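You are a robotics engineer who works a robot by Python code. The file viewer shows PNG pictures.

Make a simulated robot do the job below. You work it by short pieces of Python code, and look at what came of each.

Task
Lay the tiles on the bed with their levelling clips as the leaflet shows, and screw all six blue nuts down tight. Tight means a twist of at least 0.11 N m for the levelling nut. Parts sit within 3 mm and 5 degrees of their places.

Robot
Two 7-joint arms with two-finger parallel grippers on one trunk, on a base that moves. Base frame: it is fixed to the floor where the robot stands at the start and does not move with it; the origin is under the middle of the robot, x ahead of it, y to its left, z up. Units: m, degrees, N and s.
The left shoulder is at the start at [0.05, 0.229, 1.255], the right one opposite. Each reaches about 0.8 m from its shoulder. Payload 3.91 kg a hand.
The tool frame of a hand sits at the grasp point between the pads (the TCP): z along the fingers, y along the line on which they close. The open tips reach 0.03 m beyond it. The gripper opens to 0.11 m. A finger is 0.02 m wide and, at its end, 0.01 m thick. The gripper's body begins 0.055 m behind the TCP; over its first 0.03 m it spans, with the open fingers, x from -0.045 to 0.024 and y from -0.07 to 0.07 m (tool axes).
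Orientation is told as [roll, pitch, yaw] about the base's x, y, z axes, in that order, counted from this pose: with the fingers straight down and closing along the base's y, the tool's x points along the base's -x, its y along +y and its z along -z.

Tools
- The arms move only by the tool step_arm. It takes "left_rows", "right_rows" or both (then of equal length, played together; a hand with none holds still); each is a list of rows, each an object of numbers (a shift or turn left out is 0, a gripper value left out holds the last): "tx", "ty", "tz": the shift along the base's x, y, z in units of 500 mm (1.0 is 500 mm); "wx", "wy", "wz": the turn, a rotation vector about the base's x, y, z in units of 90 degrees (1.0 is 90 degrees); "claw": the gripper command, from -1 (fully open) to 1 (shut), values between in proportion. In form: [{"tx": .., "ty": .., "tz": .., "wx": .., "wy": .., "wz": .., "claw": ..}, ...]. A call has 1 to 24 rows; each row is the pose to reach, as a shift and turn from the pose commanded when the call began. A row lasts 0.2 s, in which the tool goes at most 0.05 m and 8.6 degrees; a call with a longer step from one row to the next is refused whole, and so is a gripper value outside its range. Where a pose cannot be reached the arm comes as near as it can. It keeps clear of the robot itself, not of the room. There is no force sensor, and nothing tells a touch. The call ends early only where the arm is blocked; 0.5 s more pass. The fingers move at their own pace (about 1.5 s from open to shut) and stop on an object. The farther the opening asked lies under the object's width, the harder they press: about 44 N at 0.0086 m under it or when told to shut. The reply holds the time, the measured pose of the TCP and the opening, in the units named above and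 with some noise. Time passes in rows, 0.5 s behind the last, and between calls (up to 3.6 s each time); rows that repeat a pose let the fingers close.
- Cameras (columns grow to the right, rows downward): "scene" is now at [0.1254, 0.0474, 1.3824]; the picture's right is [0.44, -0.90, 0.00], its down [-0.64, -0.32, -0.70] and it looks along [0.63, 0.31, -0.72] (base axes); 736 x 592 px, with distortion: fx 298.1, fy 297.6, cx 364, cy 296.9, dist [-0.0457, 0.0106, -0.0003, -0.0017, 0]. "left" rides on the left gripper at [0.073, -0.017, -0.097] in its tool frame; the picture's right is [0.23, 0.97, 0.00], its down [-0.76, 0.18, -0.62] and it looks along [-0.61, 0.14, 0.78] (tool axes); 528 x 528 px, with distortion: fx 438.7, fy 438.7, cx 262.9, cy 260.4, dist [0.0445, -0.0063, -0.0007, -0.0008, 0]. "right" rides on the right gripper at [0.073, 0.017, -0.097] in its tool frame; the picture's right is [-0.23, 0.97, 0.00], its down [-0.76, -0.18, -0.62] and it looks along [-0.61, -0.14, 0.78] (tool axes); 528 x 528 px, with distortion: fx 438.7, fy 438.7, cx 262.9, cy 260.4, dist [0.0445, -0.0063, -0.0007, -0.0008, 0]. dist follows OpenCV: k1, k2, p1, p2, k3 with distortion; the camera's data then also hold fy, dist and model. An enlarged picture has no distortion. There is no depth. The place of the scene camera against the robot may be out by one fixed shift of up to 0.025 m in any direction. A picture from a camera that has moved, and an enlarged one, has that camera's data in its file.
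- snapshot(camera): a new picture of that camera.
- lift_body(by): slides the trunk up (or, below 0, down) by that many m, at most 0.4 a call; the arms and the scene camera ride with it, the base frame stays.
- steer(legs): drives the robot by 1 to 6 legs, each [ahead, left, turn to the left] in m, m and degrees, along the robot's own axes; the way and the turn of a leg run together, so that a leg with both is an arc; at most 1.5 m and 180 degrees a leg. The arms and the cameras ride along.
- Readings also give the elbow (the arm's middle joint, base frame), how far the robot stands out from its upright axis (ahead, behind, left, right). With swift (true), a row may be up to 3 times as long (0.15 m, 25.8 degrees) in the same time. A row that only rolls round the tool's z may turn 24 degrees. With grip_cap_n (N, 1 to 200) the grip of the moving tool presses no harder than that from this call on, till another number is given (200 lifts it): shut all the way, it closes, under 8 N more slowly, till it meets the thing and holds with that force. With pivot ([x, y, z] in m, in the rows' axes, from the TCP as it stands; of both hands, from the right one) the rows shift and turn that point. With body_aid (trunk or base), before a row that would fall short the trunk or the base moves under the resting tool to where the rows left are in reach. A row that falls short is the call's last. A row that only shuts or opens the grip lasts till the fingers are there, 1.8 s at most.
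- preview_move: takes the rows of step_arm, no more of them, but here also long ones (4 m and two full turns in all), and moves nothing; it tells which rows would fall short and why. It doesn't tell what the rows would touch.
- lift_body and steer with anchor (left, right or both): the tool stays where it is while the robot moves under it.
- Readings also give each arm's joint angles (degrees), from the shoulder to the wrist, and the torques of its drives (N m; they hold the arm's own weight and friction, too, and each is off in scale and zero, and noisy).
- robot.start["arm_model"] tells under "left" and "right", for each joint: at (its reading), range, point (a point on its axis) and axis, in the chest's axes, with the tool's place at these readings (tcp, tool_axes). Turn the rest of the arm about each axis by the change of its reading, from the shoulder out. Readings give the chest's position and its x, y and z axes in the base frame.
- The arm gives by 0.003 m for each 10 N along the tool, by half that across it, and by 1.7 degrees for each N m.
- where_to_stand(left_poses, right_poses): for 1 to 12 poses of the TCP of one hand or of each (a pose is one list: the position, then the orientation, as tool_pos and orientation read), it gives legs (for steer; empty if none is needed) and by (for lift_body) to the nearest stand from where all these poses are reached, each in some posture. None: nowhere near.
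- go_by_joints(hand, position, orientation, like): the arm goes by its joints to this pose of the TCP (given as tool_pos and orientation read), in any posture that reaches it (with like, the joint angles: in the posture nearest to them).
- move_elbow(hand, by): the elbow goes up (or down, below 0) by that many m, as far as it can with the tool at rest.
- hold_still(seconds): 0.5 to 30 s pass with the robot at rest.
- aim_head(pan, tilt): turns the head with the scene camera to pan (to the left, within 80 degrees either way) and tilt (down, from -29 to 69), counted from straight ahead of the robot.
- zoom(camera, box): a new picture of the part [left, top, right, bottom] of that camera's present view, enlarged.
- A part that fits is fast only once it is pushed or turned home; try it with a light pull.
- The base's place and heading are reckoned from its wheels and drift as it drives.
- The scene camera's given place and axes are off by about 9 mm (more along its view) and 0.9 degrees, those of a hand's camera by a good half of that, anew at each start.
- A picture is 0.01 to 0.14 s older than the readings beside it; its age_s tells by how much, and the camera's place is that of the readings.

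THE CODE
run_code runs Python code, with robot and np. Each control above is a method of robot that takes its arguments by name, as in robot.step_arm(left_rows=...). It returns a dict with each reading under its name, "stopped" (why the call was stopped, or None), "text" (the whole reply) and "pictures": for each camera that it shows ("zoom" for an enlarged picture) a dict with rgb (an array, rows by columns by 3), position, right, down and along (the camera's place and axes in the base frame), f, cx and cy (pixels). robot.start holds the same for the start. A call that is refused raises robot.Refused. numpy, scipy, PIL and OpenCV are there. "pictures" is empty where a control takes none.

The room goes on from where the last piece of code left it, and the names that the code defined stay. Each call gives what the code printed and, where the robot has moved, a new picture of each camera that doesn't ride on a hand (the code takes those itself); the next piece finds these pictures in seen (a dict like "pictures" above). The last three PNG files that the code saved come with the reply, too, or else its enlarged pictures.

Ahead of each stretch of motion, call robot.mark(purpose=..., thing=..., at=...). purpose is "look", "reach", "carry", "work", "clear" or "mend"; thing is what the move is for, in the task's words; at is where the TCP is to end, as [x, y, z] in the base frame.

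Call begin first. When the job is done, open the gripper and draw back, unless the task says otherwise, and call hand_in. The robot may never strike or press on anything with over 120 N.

Request:
begin()

```text
The code runs in /workdir/runs/start0.
time_s: 0.0
left_tool_pos: [0.4378, 0.332, 1.1846]
left_orientation: [0.0, 0.0, 0.1]
left_width: 0.1099
left_joint angles: [-31.4, 129.3, 32.3, 101.1, 121.6, -79.1, 29.4]
left_joint torques: [9.19, 5.73, 5.22, -2.93, 0.02, -0.13, 0.0]
left_elbow: [0.1703, 0.4643, 1.4209]
right_tool_pos: [0.4099, -0.0724, 1.2042]
right_orientation: [0.0, 0.0, -0.1]
right_width: 0.1101
right_joint angles: [127.1, 25.1, -109.7, 101.6, -57.7, 82.1, -111.6]
right_joint torques: [11.09, 0.94, 5.13, -2.23, 0.22, -0.02, 0.17]
right_elbow: [0.2843, -0.3404, 1.4245]
trunk travel left (down, up): [-0.475, 0.028]
robot x, y, heading: [0.0011, 0.003, -0.1]
stands out: [0.484, 0.295, 0.536, 0.408]
chest position: [0.0008, -0.001, 1.255]
chest axes: [[1.0, 0.0, 0.0], [0.0, 1.0, 0.0], [0.0, 0.0, 1.0]]
head pan, tilt: [26.2, 45.7]
at 0 s; pictures: scene
```

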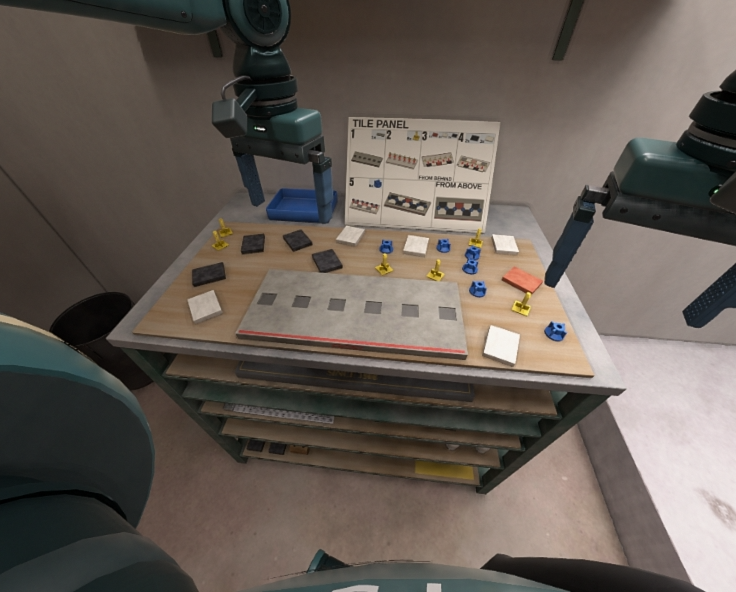

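```python
from PIL import Image
import json
def save(p,name): Image.fromarray(np.asarray(p['rgb']).astype(np.uint8)).save(name)
print(robot.start.keys())
for k,v in robot.start.items():
    if k not in('pictures',): print(k, str(v)[:2500])
r=robot.zoom(camera='scene',box=[340,110,505,235]); save(r['pictures']['zoom'],'leaf.png')
print({k:v for k,v in r['pictures']['zoom'].items() if k!='rgb'}, r['pictures']['zoom']['rgb'].shape)
print(r['text'])
```

```text
dict_keys(['stopped', 'text', 'time_s', 'left_tool_pos', 'left_orientation', 'left_width', 'left_joint angles', 'left_joint torques', 'left_elbow', 'right_tool_pos', 'right_orientation', 'right_width', 'right_joint angles', 'right_joint torques', 'right_elbow', 'trunk travel left (down, up)', 'robot x, y, heading', 'stands out', 'chest position', 'chest axes', 'head pan, tilt', 'pictures', 'arm_model'])
stopped None
text time_s: 0.0
left_tool_pos: [0.4378, 0.332, 1.1846]
left_orientation: [0.0, 0.0, 0.1]
left_width: 0.1099
left_joint angles: [-31.4, 129.3, 32.3, 101.1, 121.6, -79.1, 29.4]
left_joint torques: [9.19, 5.73, 5.22, -2.93, 0.02, -0.13, 0.0]
left_elbow: [0.1703, 0.4643, 1.4209]
right_tool_pos: [0.4099, -0.0724, 1.2042]
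right_orientation: [0.0, 0.0, -0.1]
right_width: 0.1101
right_joint angles: [127.1, 25.1, -109.7, 101.6, -57.7, 82.1, -111.6]
right_joint torques: [11.09, 0.94, 5.13, -2.23, 0.22, -0.02, 0.17]
right_elbow: [0.2843, -0.3404, 1.4245]
trunk travel left (down, up): [-0.475, 0.028]
robot x, y, heading: [0.0011, 0.003, -0.1]
stands out: [0.484, 0.295, 0.536, 0.408]
chest position: [0.0008, -0.001, 1.255]
chest axes: [[1.0, 0.0, 0.0], [0.0, 1.0, 0.0], [0.0, 0.0, 1.0]]
head pan, tilt: [26.2, 45.7]
time_s 0.0
left_tool_pos [0.4378, 0.332, 1.1846]
left_orientation [0.0, 0.0, 0.1]
left_width 0.1099
left_joint angles [-31.4, 129.3, 32.3, 101.1, 121.6, -79.1, 29.4]
left_joint torques [9.19, 5.73, 5.22, -2.93, 0.02, -0.13, 0.0]
left_elbow [0.1703, 0.4643, 1.4209]
right_tool_pos [0.4099, -0.0724, 1.2042]
right_orientation [0.0, 0.0, -0.1]
right_width 0.1101
right_joint angles [127.1, 25.1, -109.7, 101.6, -57.7, 82.1, -111.6]
right_joint torques [11.09, 0.94, 5.13, -2.23, 0.22, -0.02, 0.17]
right_elbow [0.2843, -0.3404, 1.4245]
trunk travel left (down, up) [-0.475, 0.028]
robot x, y, heading [0.0011, 0.003, -0.1]
stands out [0.484, 0.295, 0.536, 0.408]
chest position [0.0008, -0.001, 1.255]
chest axes [[1.0, 0.0, 0.0], [0.0, 1.0, 0.0], [0.0, 0.0, 1.0]]
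head pan, tilt [26.2, 45.7]
arm_model {'left': {'at': [-31.36, 129.31, 32.3, 101.06, 121.56, -79.08, 29.36], 'range': [[-66.0, 170.0], [-23.0, 147.0], [-147.0, 147.0], [2.0, 144.0], [-164.0, 164.0], [-115.0, 115.0], [-172.0, 172.0]], 'point': [[0.05, 0.1646, 0.0], [0.05, 0.229, 0.0], [0.0807, 0.301, 0.0503], [0.1709, 0.4621, 0.166], [0.2632, 0.4298, 0.1581], [0.4379, 0.3318, 0.1195], [0.4379, 0.3318, 0.0645]], 'axis': [[0.0, -1.0, 0.0], [0.8539, 0.0, -0.5204], [-0.3297, -0.7737, -0.5409], [0.1159, 0.5355, -0.8366], [-0.8563, 0.4807, 0.1891], [-0.4896, -0.872, -0.0003], [-0.0005, -0.0001, 1.0]], 'slides': [False, False, False, False, False, False, False], 'tcp': [0.438, 0.3318, -0.0705], 'tool_axes': [[-1.0, -0.0009, -0.0005], [-0.0009, 1.0, 0.0001], [0.0005, 0.0001, -1.0]]}, 'right': {'at': [127.1, 25.13, -109.72, 101.64, -57.74, 82.07, -111.6], 'range': [[-66.0, 170.0], [-23.0, 147.0], [-147.0, 147.0], [2.0, 144.0], [-164.0, 164.0], [-115.0, 115.0], [-172.0, 172.0]], 'point': [[0.05, -0.1646, 0.0], [0.05, -0.229, 0.0], [0.1172, -0.2685, 0.0508], [0.2843, -0.3436, 0.1687], [0.3357, -0.2602, 0.1661], [0.4104, -0.0724, 0.138], [0.4104, -0.0724, 0.083]], 'axis': [[0.0, -1.0, 0.0], [0.6032, 0.0, -0.7976], [0.7221, -0.4247, 0.5461], [-0.4535, 0.3055, 0.8373], [0.3661, 0.9203, -0.1376], [-0.9292, 0.3695, -0.0006], [0.0007, 0.0002, -1.0]], 'slides': [False, False, False, False, False, False, False], 'tcp': [0.4105, -0.0724, -0.052], 'tool_axes': [[-1.0, 0.0015, -0.0007], [0.0015, 1.0, 0.0002], [0.0007, 0.0002, -1.0]]}}
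{'position': array([0.1254, 0.0474, 1.3824]), 'right': array([ 0.4423, -0.8969,  0.    ]), 'down': array([-0.6418, -0.3165, -0.6986]), 'along': array([ 0.6265,  0.309 , -0.7155]), 'f': 1295.1, 'cx': 105.2, 'cy': 846.9, 'age_s': 0.025} (589, 736, 3)
4.34 times; it has an f, cx and cy of its own
at 0 s; pictures: leaf.png
```

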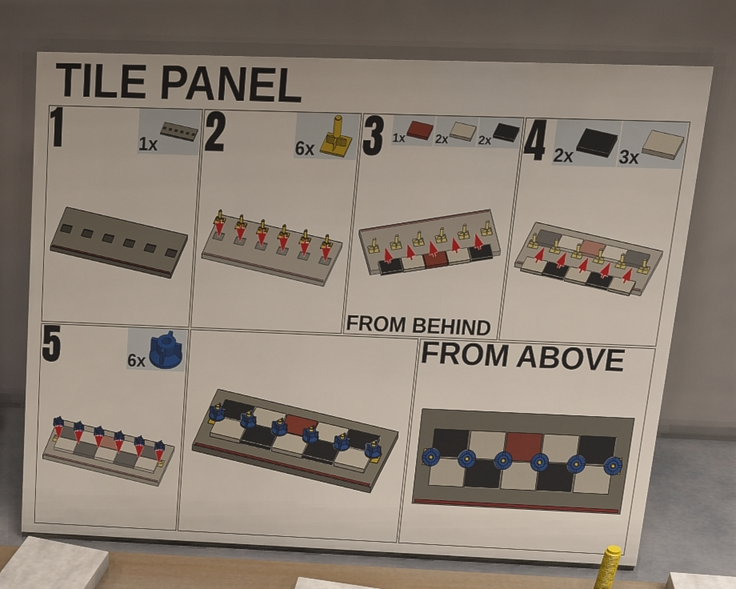

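```python
def Z(cam,box,name,up=None):
    r=robot.zoom(camera=cam,box=box); p=r['pictures']['zoom']
    im=Image.fromarray(np.asarray(p['rgb']).astype(np.uint8))
    if up: im=im.resize((int(im.width*up),int(im.height*up)),Image.LANCZOS)
    im.save(name); return p
Z('scene',[345,125,425,185],'a.png',1.5)
Z('scene',[417,125,503,185],'b.png',1.5)
Z('scene',[380,175,495,230],'c.png',1.5)
```

```text
at 0 s; pictures: a.png, b.png, c.png
```

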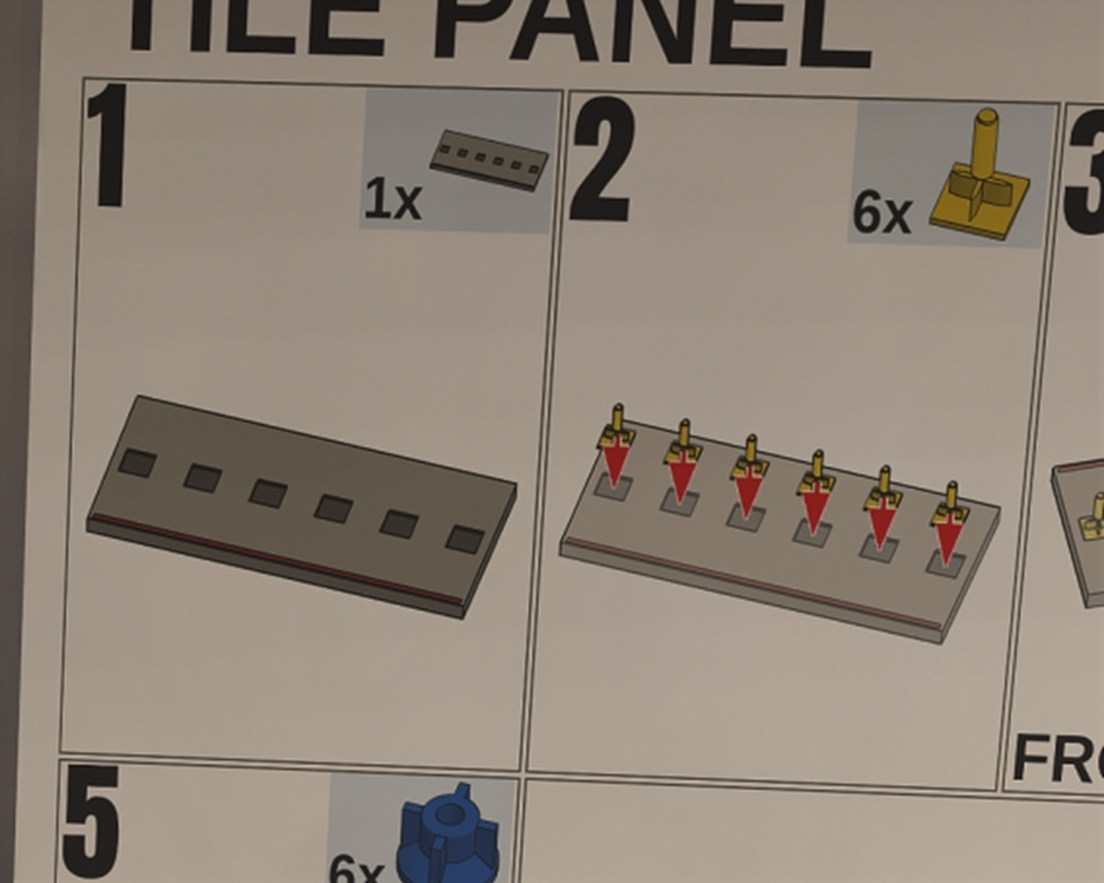

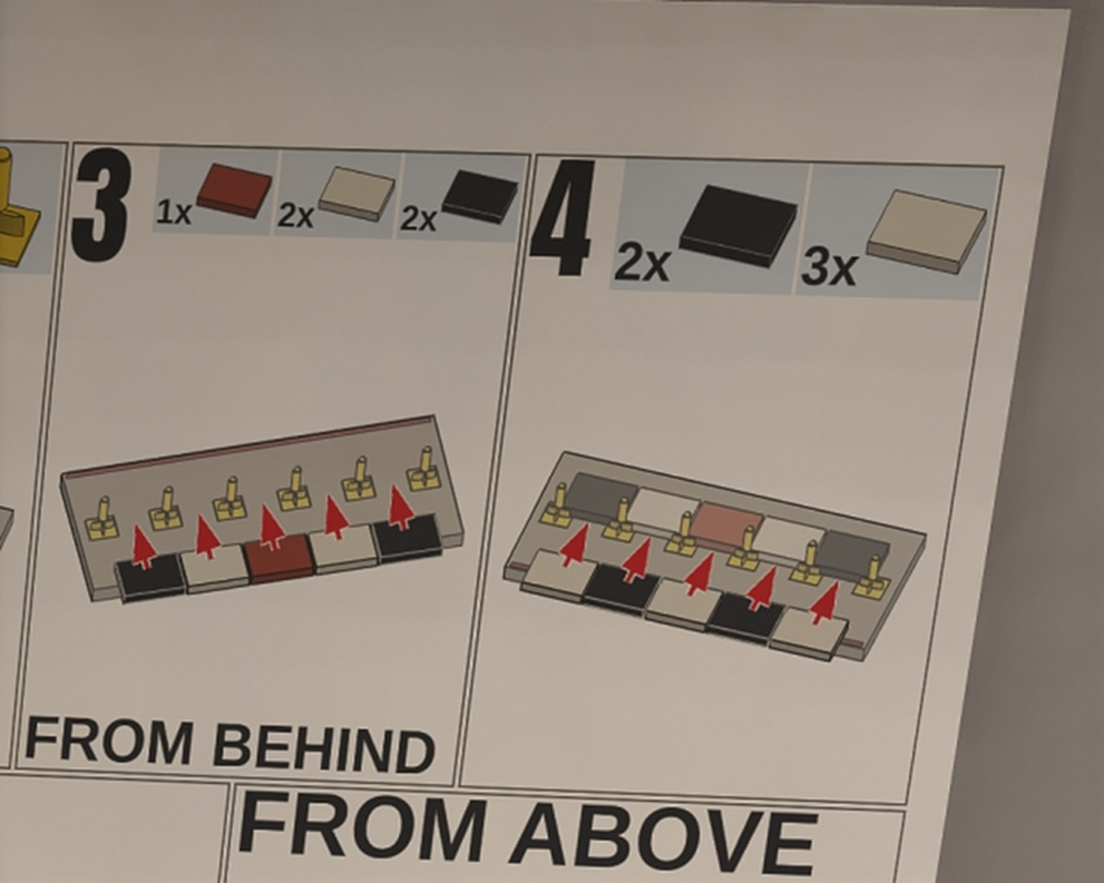

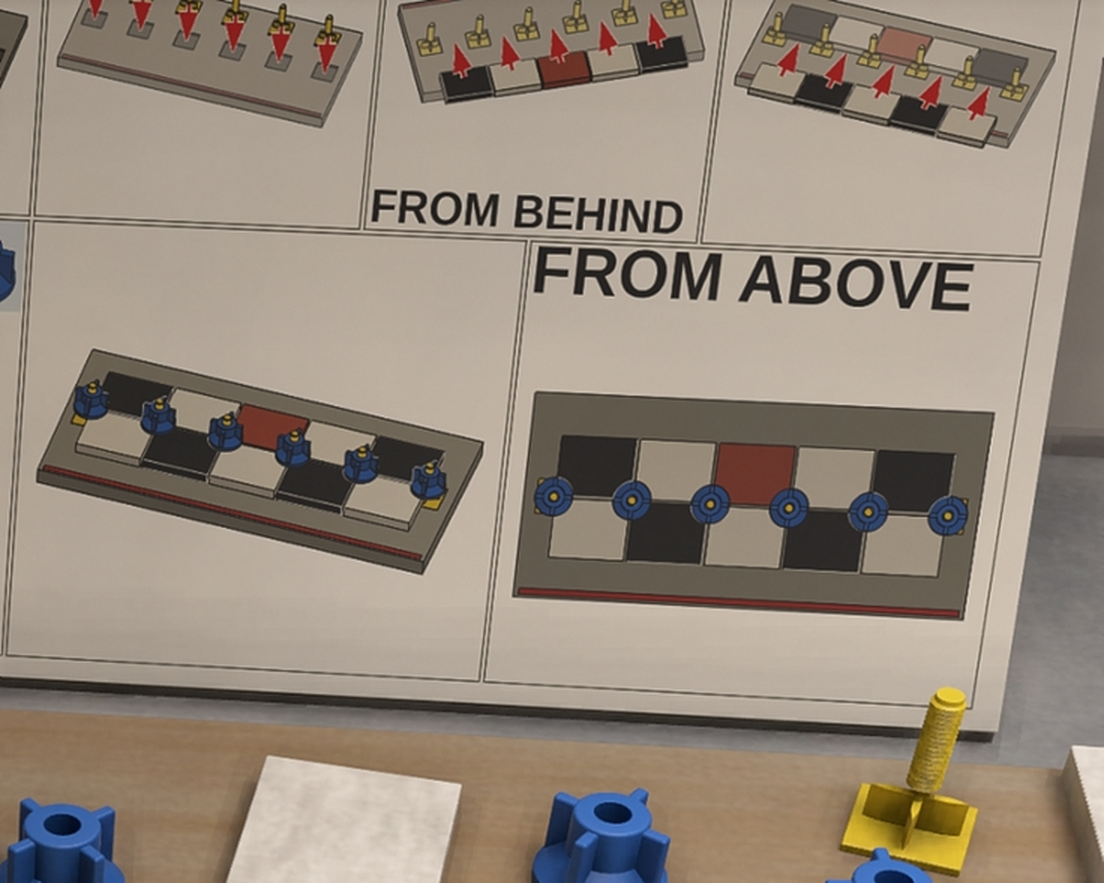

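```python
Z('scene',[170,200,380,350],'a.png',1.5)
Z('scene',[370,210,590,380],'b.png',1.5)
Z('scene',[420,225,510,305],'c.png',1.5)
```

```text
at 0 s; pictures: a.png, b.png, c.png
```

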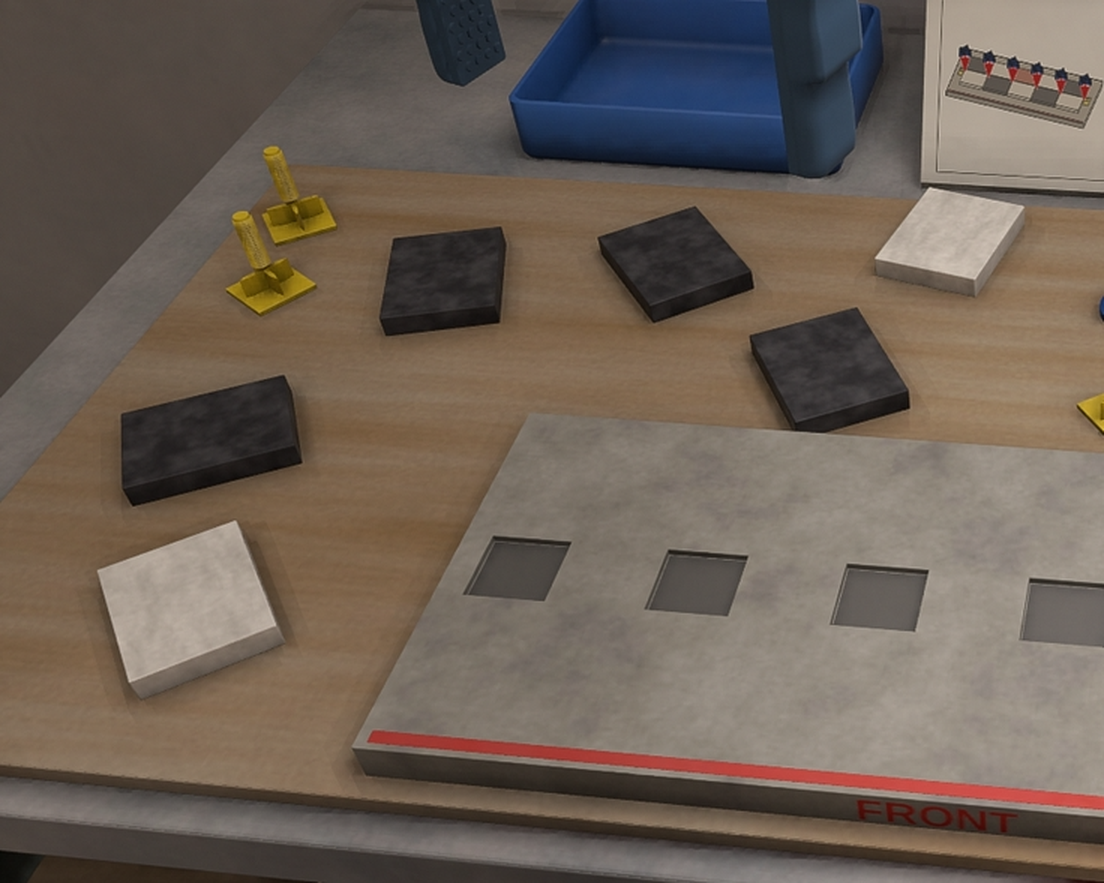

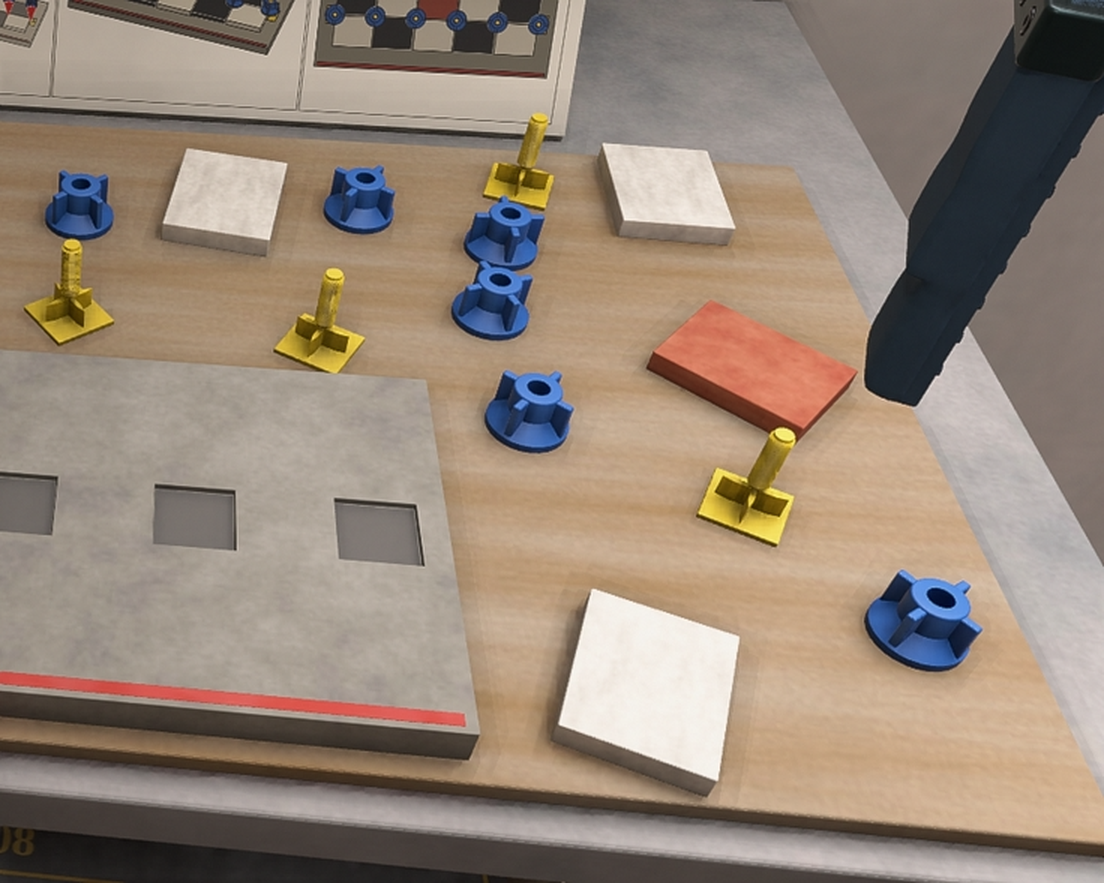

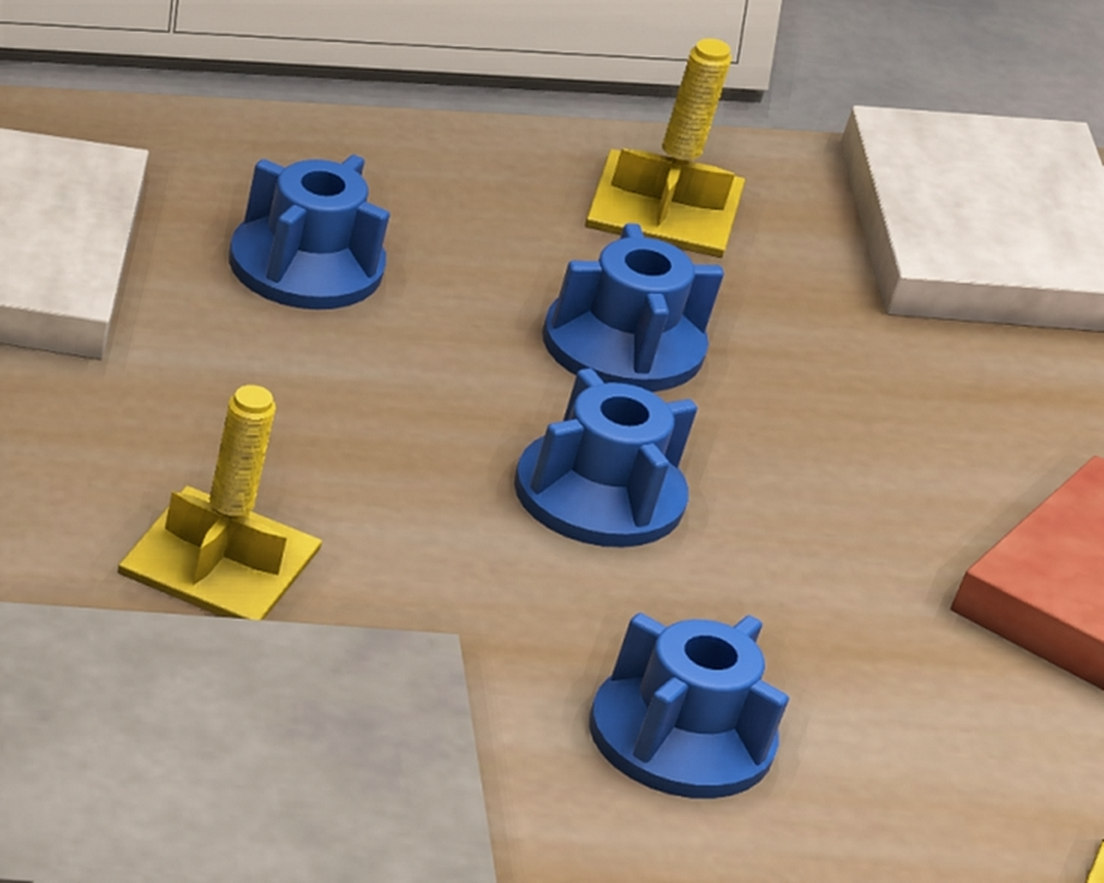

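```python
S={}
for c in('left','right','scene'):
    r=robot.snapshot(camera=c); p=r['pictures'][c]; S[c]=p
    im=Image.fromarray(np.asarray(p['rgb']).astype(np.uint8)); im=im.resize((im.width*2,im.height*2),Image.LANCZOS); im.save(c+'.png')
    print({k:v for k,v in p.items() if k!='rgb'})
print(r['text'])
```

```text
{'position': array([0.3654, 0.3144, 1.2816]), 'right': array([-0.2283,  0.9735,  0.0011]), 'down': array([0.7618, 0.1779, 0.6228]), 'along': array([ 0.6062,  0.143 , -0.7824]), 'f': 438.7, 'cx': 262.9, 'cy': 260.4, 'fy': 438.7, 'dist': array([ 0.0445, -0.0063, -0.0007, -0.0008,  0.    ]), 'model': 'radial', 'age_s': 0.054}
{'position': array([ 0.3372, -0.0539,  1.3004]), 'right': array([ 0.2303,  0.9731, -0.001 ]), 'down': array([ 0.7603, -0.1792,  0.6243]), 'along': array([ 0.6074, -0.1445, -0.7812]), 'f': 438.7, 'cx': 262.9, 'cy': 260.4, 'fy': 438.7, 'dist': array([ 0.0445, -0.0063, -0.0007, -0.0008,  0.    ]), 'model': 'radial', 'age_s': 0.044}
{'position': array([0.1254, 0.0474, 1.3824]), 'right': array([ 0.4423, -0.8969,  0.    ]), 'down': array([-0.6418, -0.3165, -0.6986]), 'along': array([ 0.6265,  0.309 , -0.7155]), 'f': 298.1, 'cx': 364.0, 'cy': 296.9, 'fy': 297.6, 'dist': array([-0.0457,  0.0106, -0.0003, -0.0017,  0.    ]), 'model': 'radial', 'age_s': 0.025}
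taken
at 0 s; pictures: left.png, right.png, scene.png
```

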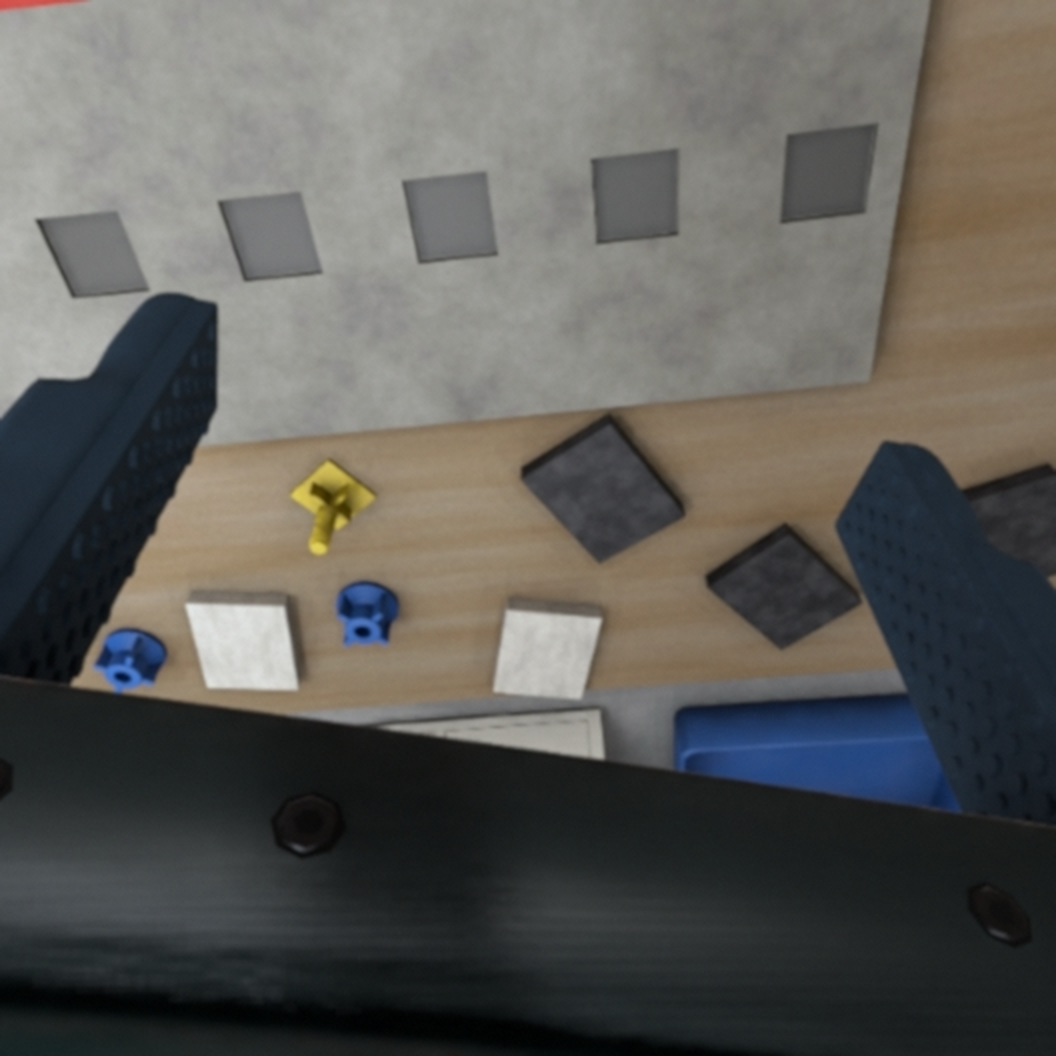

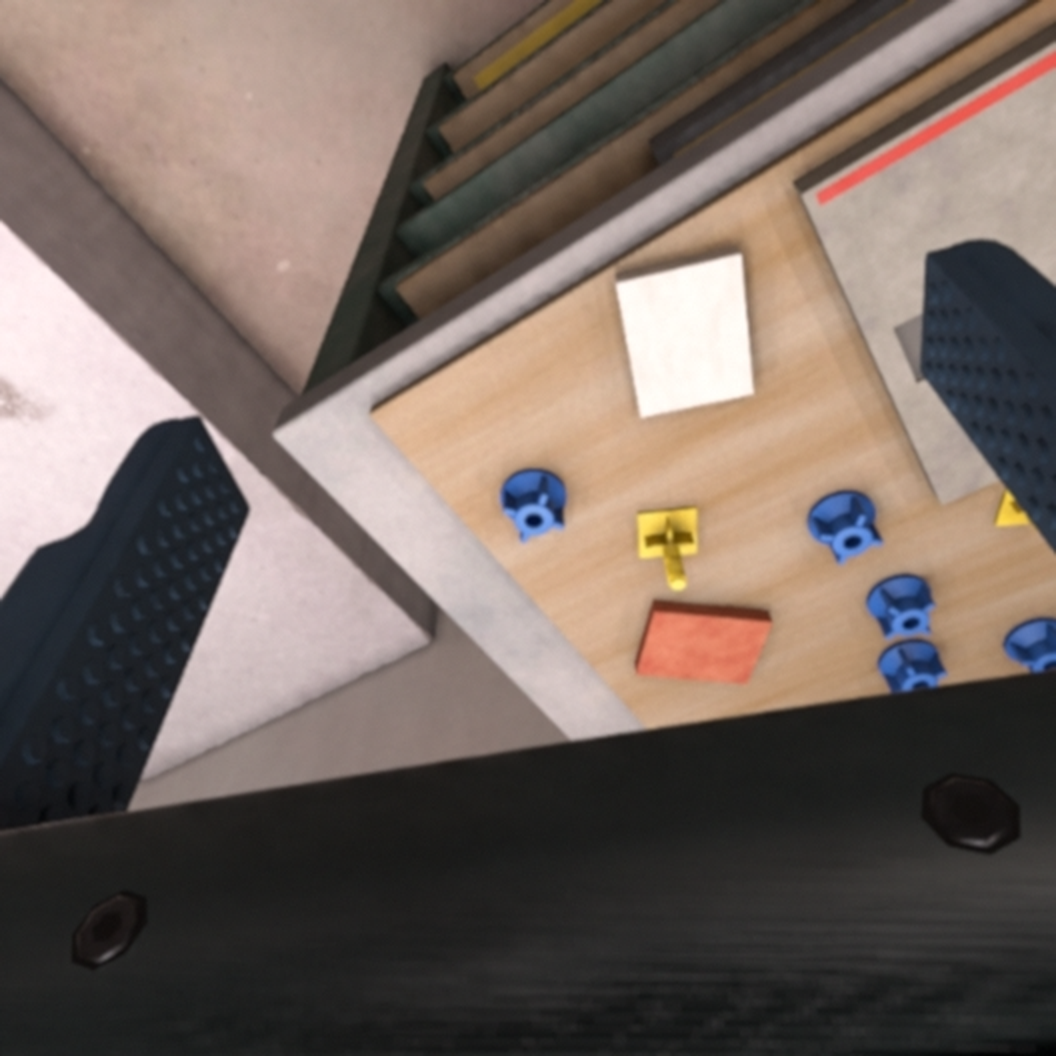

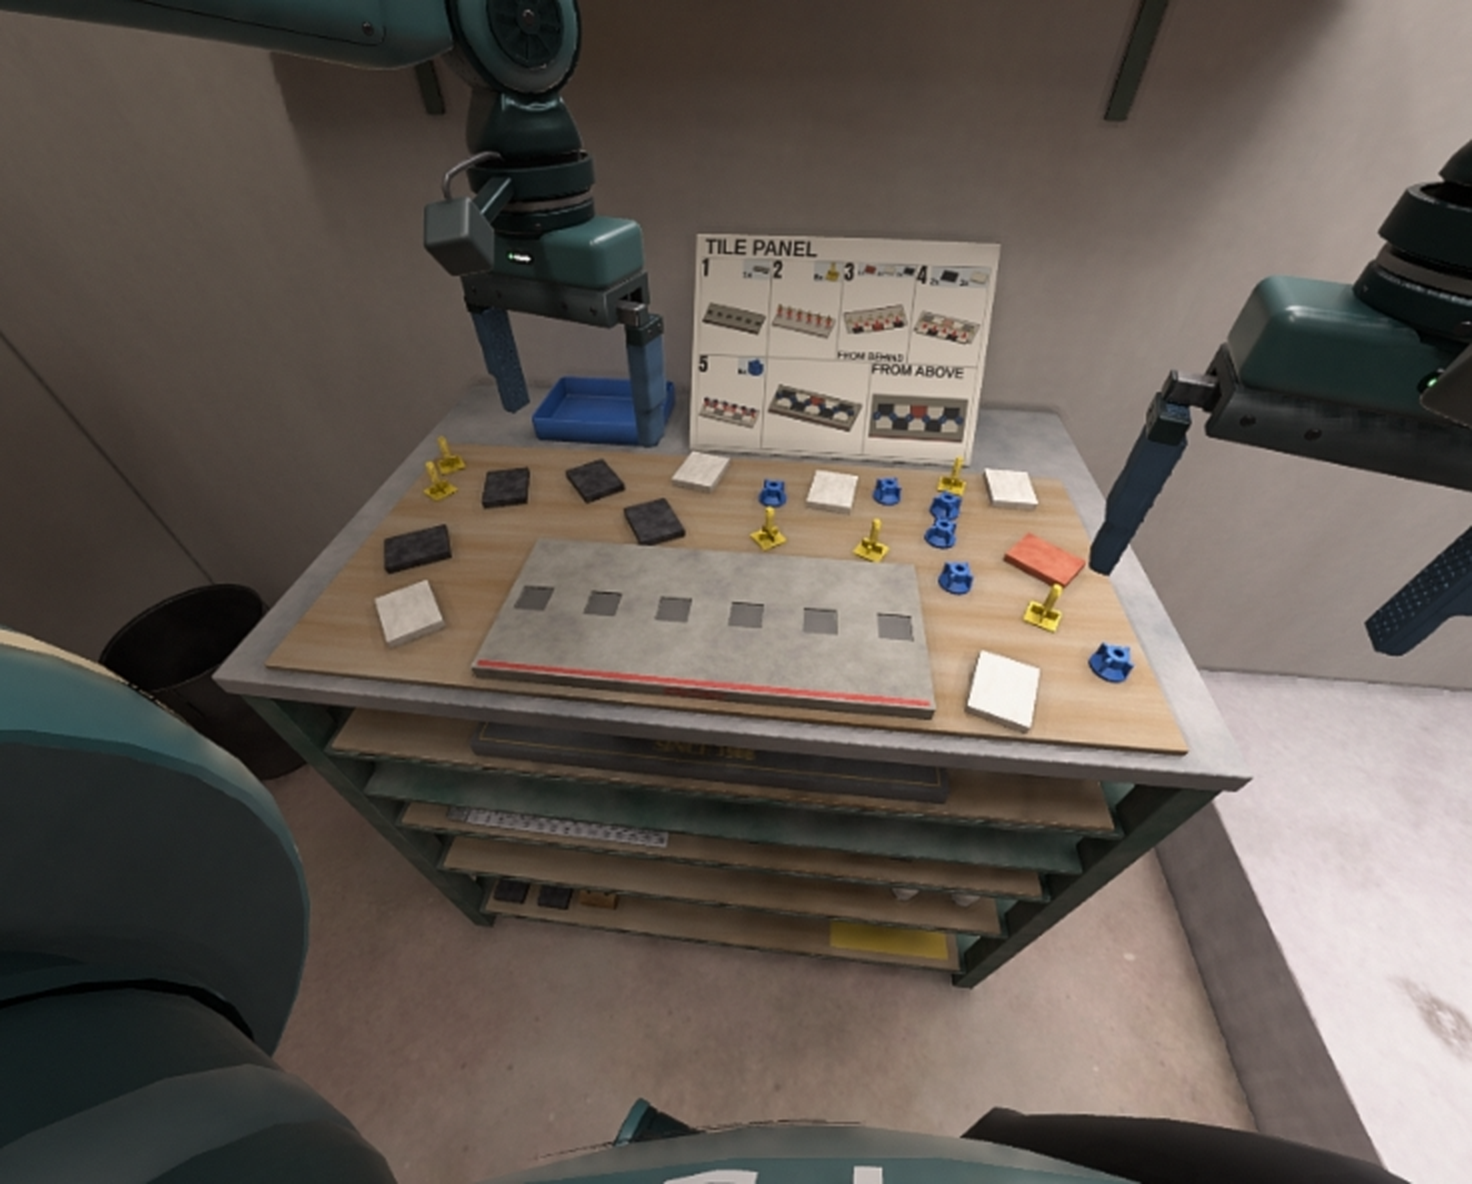

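```python
import cv2, pickle, time
from scipy.spatial.transform import Rotation as Rot
from scipy.optimize import least_squares
np.set_printoptions(precision=4,suppress=True,linewidth=160)
def camR(p):  # columns right, down, along
    M=np.stack([p['right'],p['down'],p['along']],1).astype(float)
    u,_,vt=np.linalg.svd(M); return u@vt
t=time.time()
r=robot.zoom(camera='left',box=[0,0,132,132]); p=r['pictures']['zoom']; print({k:v for k,v in p.items() if k!='rgb'},p['rgb'].shape, r['text'],time.time()-t)
r=robot.zoom(camera='left',box=[132,0,264,132]); p=r['pictures']['zoom']; print({k:v for k,v in p.items() if k!='rgb'},p['rgb'].shape, r['text'],time.time()-t)
r=robot.zoom(camera='left',box=[0,0,528,528]); p=r['pictures']['zoom']; print({k:v for k,v in p.items() if k!='rgb'},p['rgb'].shape, r['text'],time.time()-t)
r=robot.zoom(camera='scene',box=[200,200,347,318]); p=r['pictures']['zoom']; print({k:v for k,v in p.items() if k!='rgb'},p['rgb'].shape, r['text'],time.time()-t)
print(r.keys())
print([m for m in dir(robot) if not m.startswith('_')])
```

```text
{'position': array([0.3654, 0.3144, 1.2816]), 'right': array([-0.2283,  0.9735,  0.0011]), 'down': array([0.7618, 0.1779, 0.6228]), 'along': array([ 0.6062,  0.143 , -0.7824]), 'f': 1787.9, 'cx': 1050.8, 'cy': 1040.8, 'age_s': 0.054} (528, 528, 3) 4.08 times; it has an f, cx and cy of its own 0.6347167491912842
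{'position': array([0.3654, 0.3144, 1.2816]), 'right': array([-0.2283,  0.9735,  0.0011]), 'down': array([0.7618, 0.1779, 0.6228]), 'along': array([ 0.6062,  0.143 , -0.7824]), 'f': 1768.1, 'cx': 523.0, 'cy': 1037.1, 'age_s': 0.054} (528, 528, 3) 4.03 times; it has an f, cx and cy of its own 1.1226840019226074
{'position': array([0.3654, 0.3144, 1.2816]), 'right': array([-0.2283,  0.9735,  0.0011]), 'down': array([0.7618, 0.1779, 0.6228]), 'along': array([ 0.6062,  0.143 , -0.7824]), 'f': 445.2, 'cx': 262.5, 'cy': 260.0, 'age_s': 0.054} (528, 528, 3) 1.01 times; it has an f, cx and cy of its own 1.6489620208740234
{'position': array([0.1254, 0.0474, 1.3824]), 'right': array([ 0.4423, -0.8969,  0.    ]), 'down': array([-0.6418, -0.3165, -0.6986]), 'along': array([ 0.6265,  0.309 , -0.7155]), 'f': 1463.6, 'cx': 817.9, 'cy': 483.7, 'age_s': 0.025} (589, 736, 3) 4.91 times; it has an f, cx and cy of its own 2.415910243988037
dict_keys(['stopped', 'text', '4.91 times; it has an f, cx and cy of its own', 'pictures'])
['Refused', 'start']
at 0 s; pictures: 013_zoom.png, 014_zoom.png, 015_zoom.png
```

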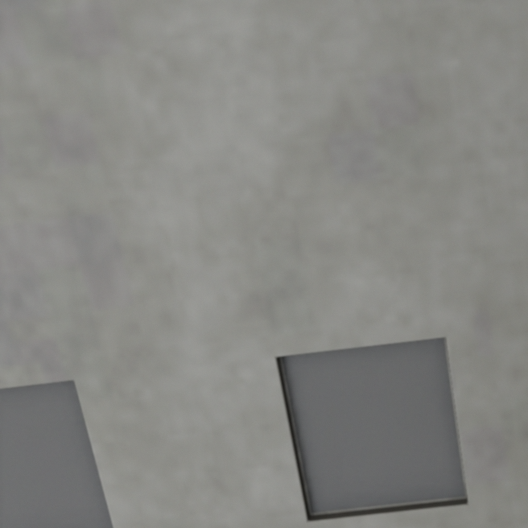

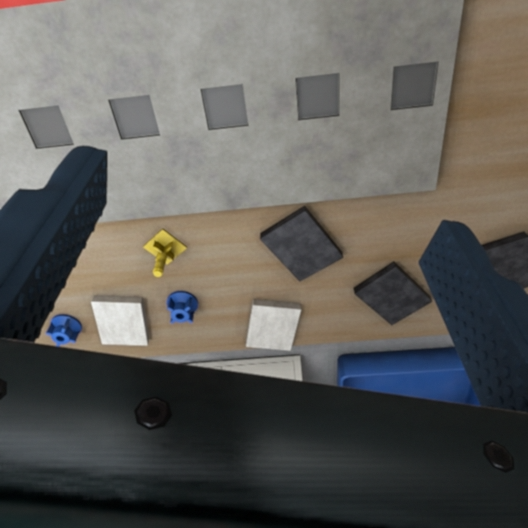

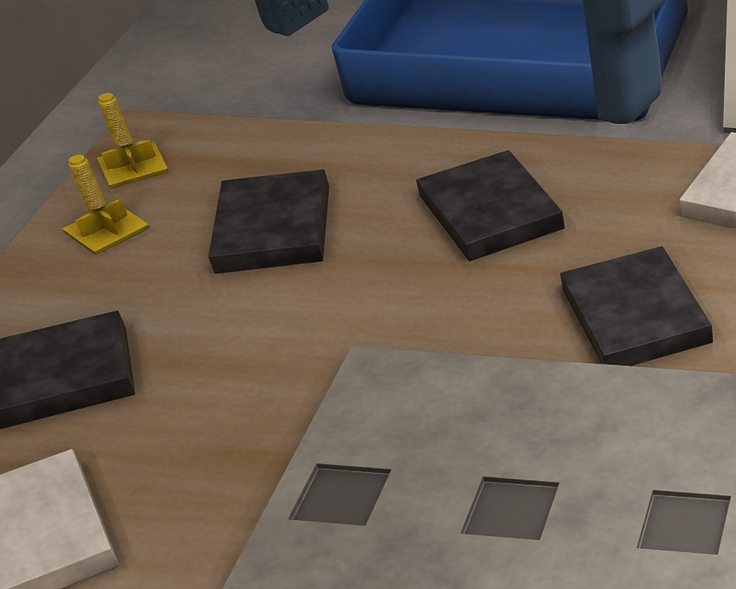

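```python
class View:
    def __init__(s,rgb,f,cx,cy,pos,R,cam=None):
        s.rgb=rgb; s.f=f; s.cx=cx; s.cy=cy; s.pos0=np.array(pos,float); s.R0=np.array(R,float); s.pos=s.pos0.copy(); s.R=s.R0.copy(); s.cam=cam
    def ray(s,uv):
        uv=np.asarray(uv,float); d=np.stack([(uv[...,0]-s.cx)/s.f,(uv[...,1]-s.cy)/s.f,np.ones(uv.shape[:-1])],-1)
        d=d@s.R.T; return d/np.linalg.norm(d,axis=-1,keepdims=True)
    def proj(s,P):
        q=(np.asarray(P,float)-s.pos)@s.R
        return np.stack([s.cx+s.f*q[...,0]/q[...,2],s.cy+s.f*q[...,1]/q[...,2]],-1)
    def onz(s,uv,z):
        d=s.ray(uv); return s.pos+d*((z-s.pos[2])/d[...,2])[...,None]
def mosaic(cam,box,k=5,nx=None,ny=None):
    W,H=(736,592) if cam=='scene' else (528,528)
    f0=298.1 if cam=='scene' else 438.7
    bw,bh=W/k,H/k
    l,t,r_,b=box
    nx=int(np.ceil(max(0,(r_-l-bw))/(bw*0.85)))+1; ny=int(np.ceil(max(0,(b-t-bh))/(bh*0.85)))+1
    xs=np.linspace(l,r_-bw,nx) if nx>1 else [min(max((l+r_-bw)/2,0),W-bw)]; ys=np.linspace(t,b-bh,ny) if ny>1 else [min(max((t+b-bh)/2,0),H-bh)]
    ps=[]
    for y in ys:
        for x in xs:
            ps.append(robot.zoom(camera=cam,box=[int(round(x)),int(round(y)),int(round(x+bw)),int(round(y+bh))])['pictures']['zoom'])
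    F=f0*k
    x0=min((0-p['cx'])/p['f'] for p in ps); x1=max((p['rgb'].shape[1]-p['cx'])/p['f'] for p in ps)
    y0=min((0-p['cy'])/p['f'] for p in ps); y1=max((p['rgb'].shape[0]-p['cy'])/p['f'] for p in ps)
    CX=-x0*F; CY=-y0*F; Wd=int((x1-x0)*F); Hd=int((y1-y0)*F)
    acc=np.zeros((Hd,Wd,3),np.float32); wt=np.zeros((Hd,Wd),np.float32)
    for p in ps:
        s=F/p['f']; M=np.array([[s,0,CX-s*p['cx']],[0,s,CY-s*p['cy']]])
        h,w=p['rgb'].shape[:2]
        wx=np.minimum(np.arange(w),np.arange(w)[::-1]).astype(np.float32); wy=np.minimum(np.arange(h),np.arange(h)[::-1]).astype(np.float32)
        wm=np.minimum(np.minimum.outer(wy,wx),30)
        a=cv2.warpAffine(np.asarray(p['rgb']).astype(np.float32),M,(Wd,Hd),flags=cv2.INTER_CUBIC,borderMode=cv2.BORDER_REPLICATE); ww=cv2.warpAffine(wm,M,(Wd,Hd))
        acc+=a*ww[...,None]; wt+=ww
    rgb=np.clip(acc/np.maximum(wt,1e-6)[...,None],0,255).astype(np.uint8)
    return View(rgb,F,CX,CY,ps[0]['position'],camR(ps[0]),cam)
def show(v,name,box=None,up=1,pts=None,polys=None,grid=0):
    im=v.rgb if hasattr(v,'rgb') else v
    if box is None: box=[0,0,im.shape[1],im.shape[0]]
    l,t,r_,b=[int(x) for x in box]; l=max(l,0); t=max(t,0)
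    im=np.ascontiguousarray(im[t:b,l:r_])
    if up!=1: im=cv2.resize(im,None,fx=up,fy=up,interpolation=cv2.INTER_CUBIC if up>1 else cv2.INTER_AREA)
    im=im.copy()
    T=lambda q:((np.asarray(q,float)-[l,t]+0.5)*up-0.5)
    if pts is not None:
        for q in np.asarray(pts).reshape(-1,2):
            q=T(q); cv2.circle(im,(int(q[0]*16),int(q[1]*16)),3*16,(255,0,255),1,cv2.LINE_AA,4)
    if polys is not None:
        for P in polys:
            cv2.polylines(im,[(T(P)*16).astype(np.int32)],True,(0,255,0),1,cv2.LINE_AA,4)
    if grid:
        for x in range((l//grid+1)*grid,r_,grid):
            X=int(T([x,0])[0]); cv2.line(im,(X,0),(X,8),(255,255,0),1); cv2.putText(im,str(x),(X+2,18),0,0.4,(255,255,0),1)
        for y in range((t//grid+1)*grid,b,grid):
            Y=int(T([0,y])[1]); cv2.line(im,(0,Y),(8,Y),(255,255,0),1); cv2.putText(im,str(y),(10,Y+4),0,0.4,(255,255,0),1)
    Image.fromarray(im).save(name)
VS0=mosaic('scene',[120,195,610,390],5)
VL0=mosaic('left',[0,0,528,380],4)
VR0=mosaic('right',[150,0,528,380],4)
for v,n in((VS0,'a'),(VL0,'b'),(VR0,'c')):
    print(v.rgb.shape,v.f,v.cx,v.cy); show(v,n+'.png',up=0.75 if n=='a' else 0.75,grid=100)
```

```text
(1021, 2528, 3) 1490.5 1252.419575537559 533.1363217576187
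(1508, 2090, 3) 1754.8 1039.6238518602413 1030.6726313998981
(1507, 1500, 3) 1754.8 450.10225786270837 1030.3695620148449
at 0 s; pictures: a.png, b.png, c.png
```

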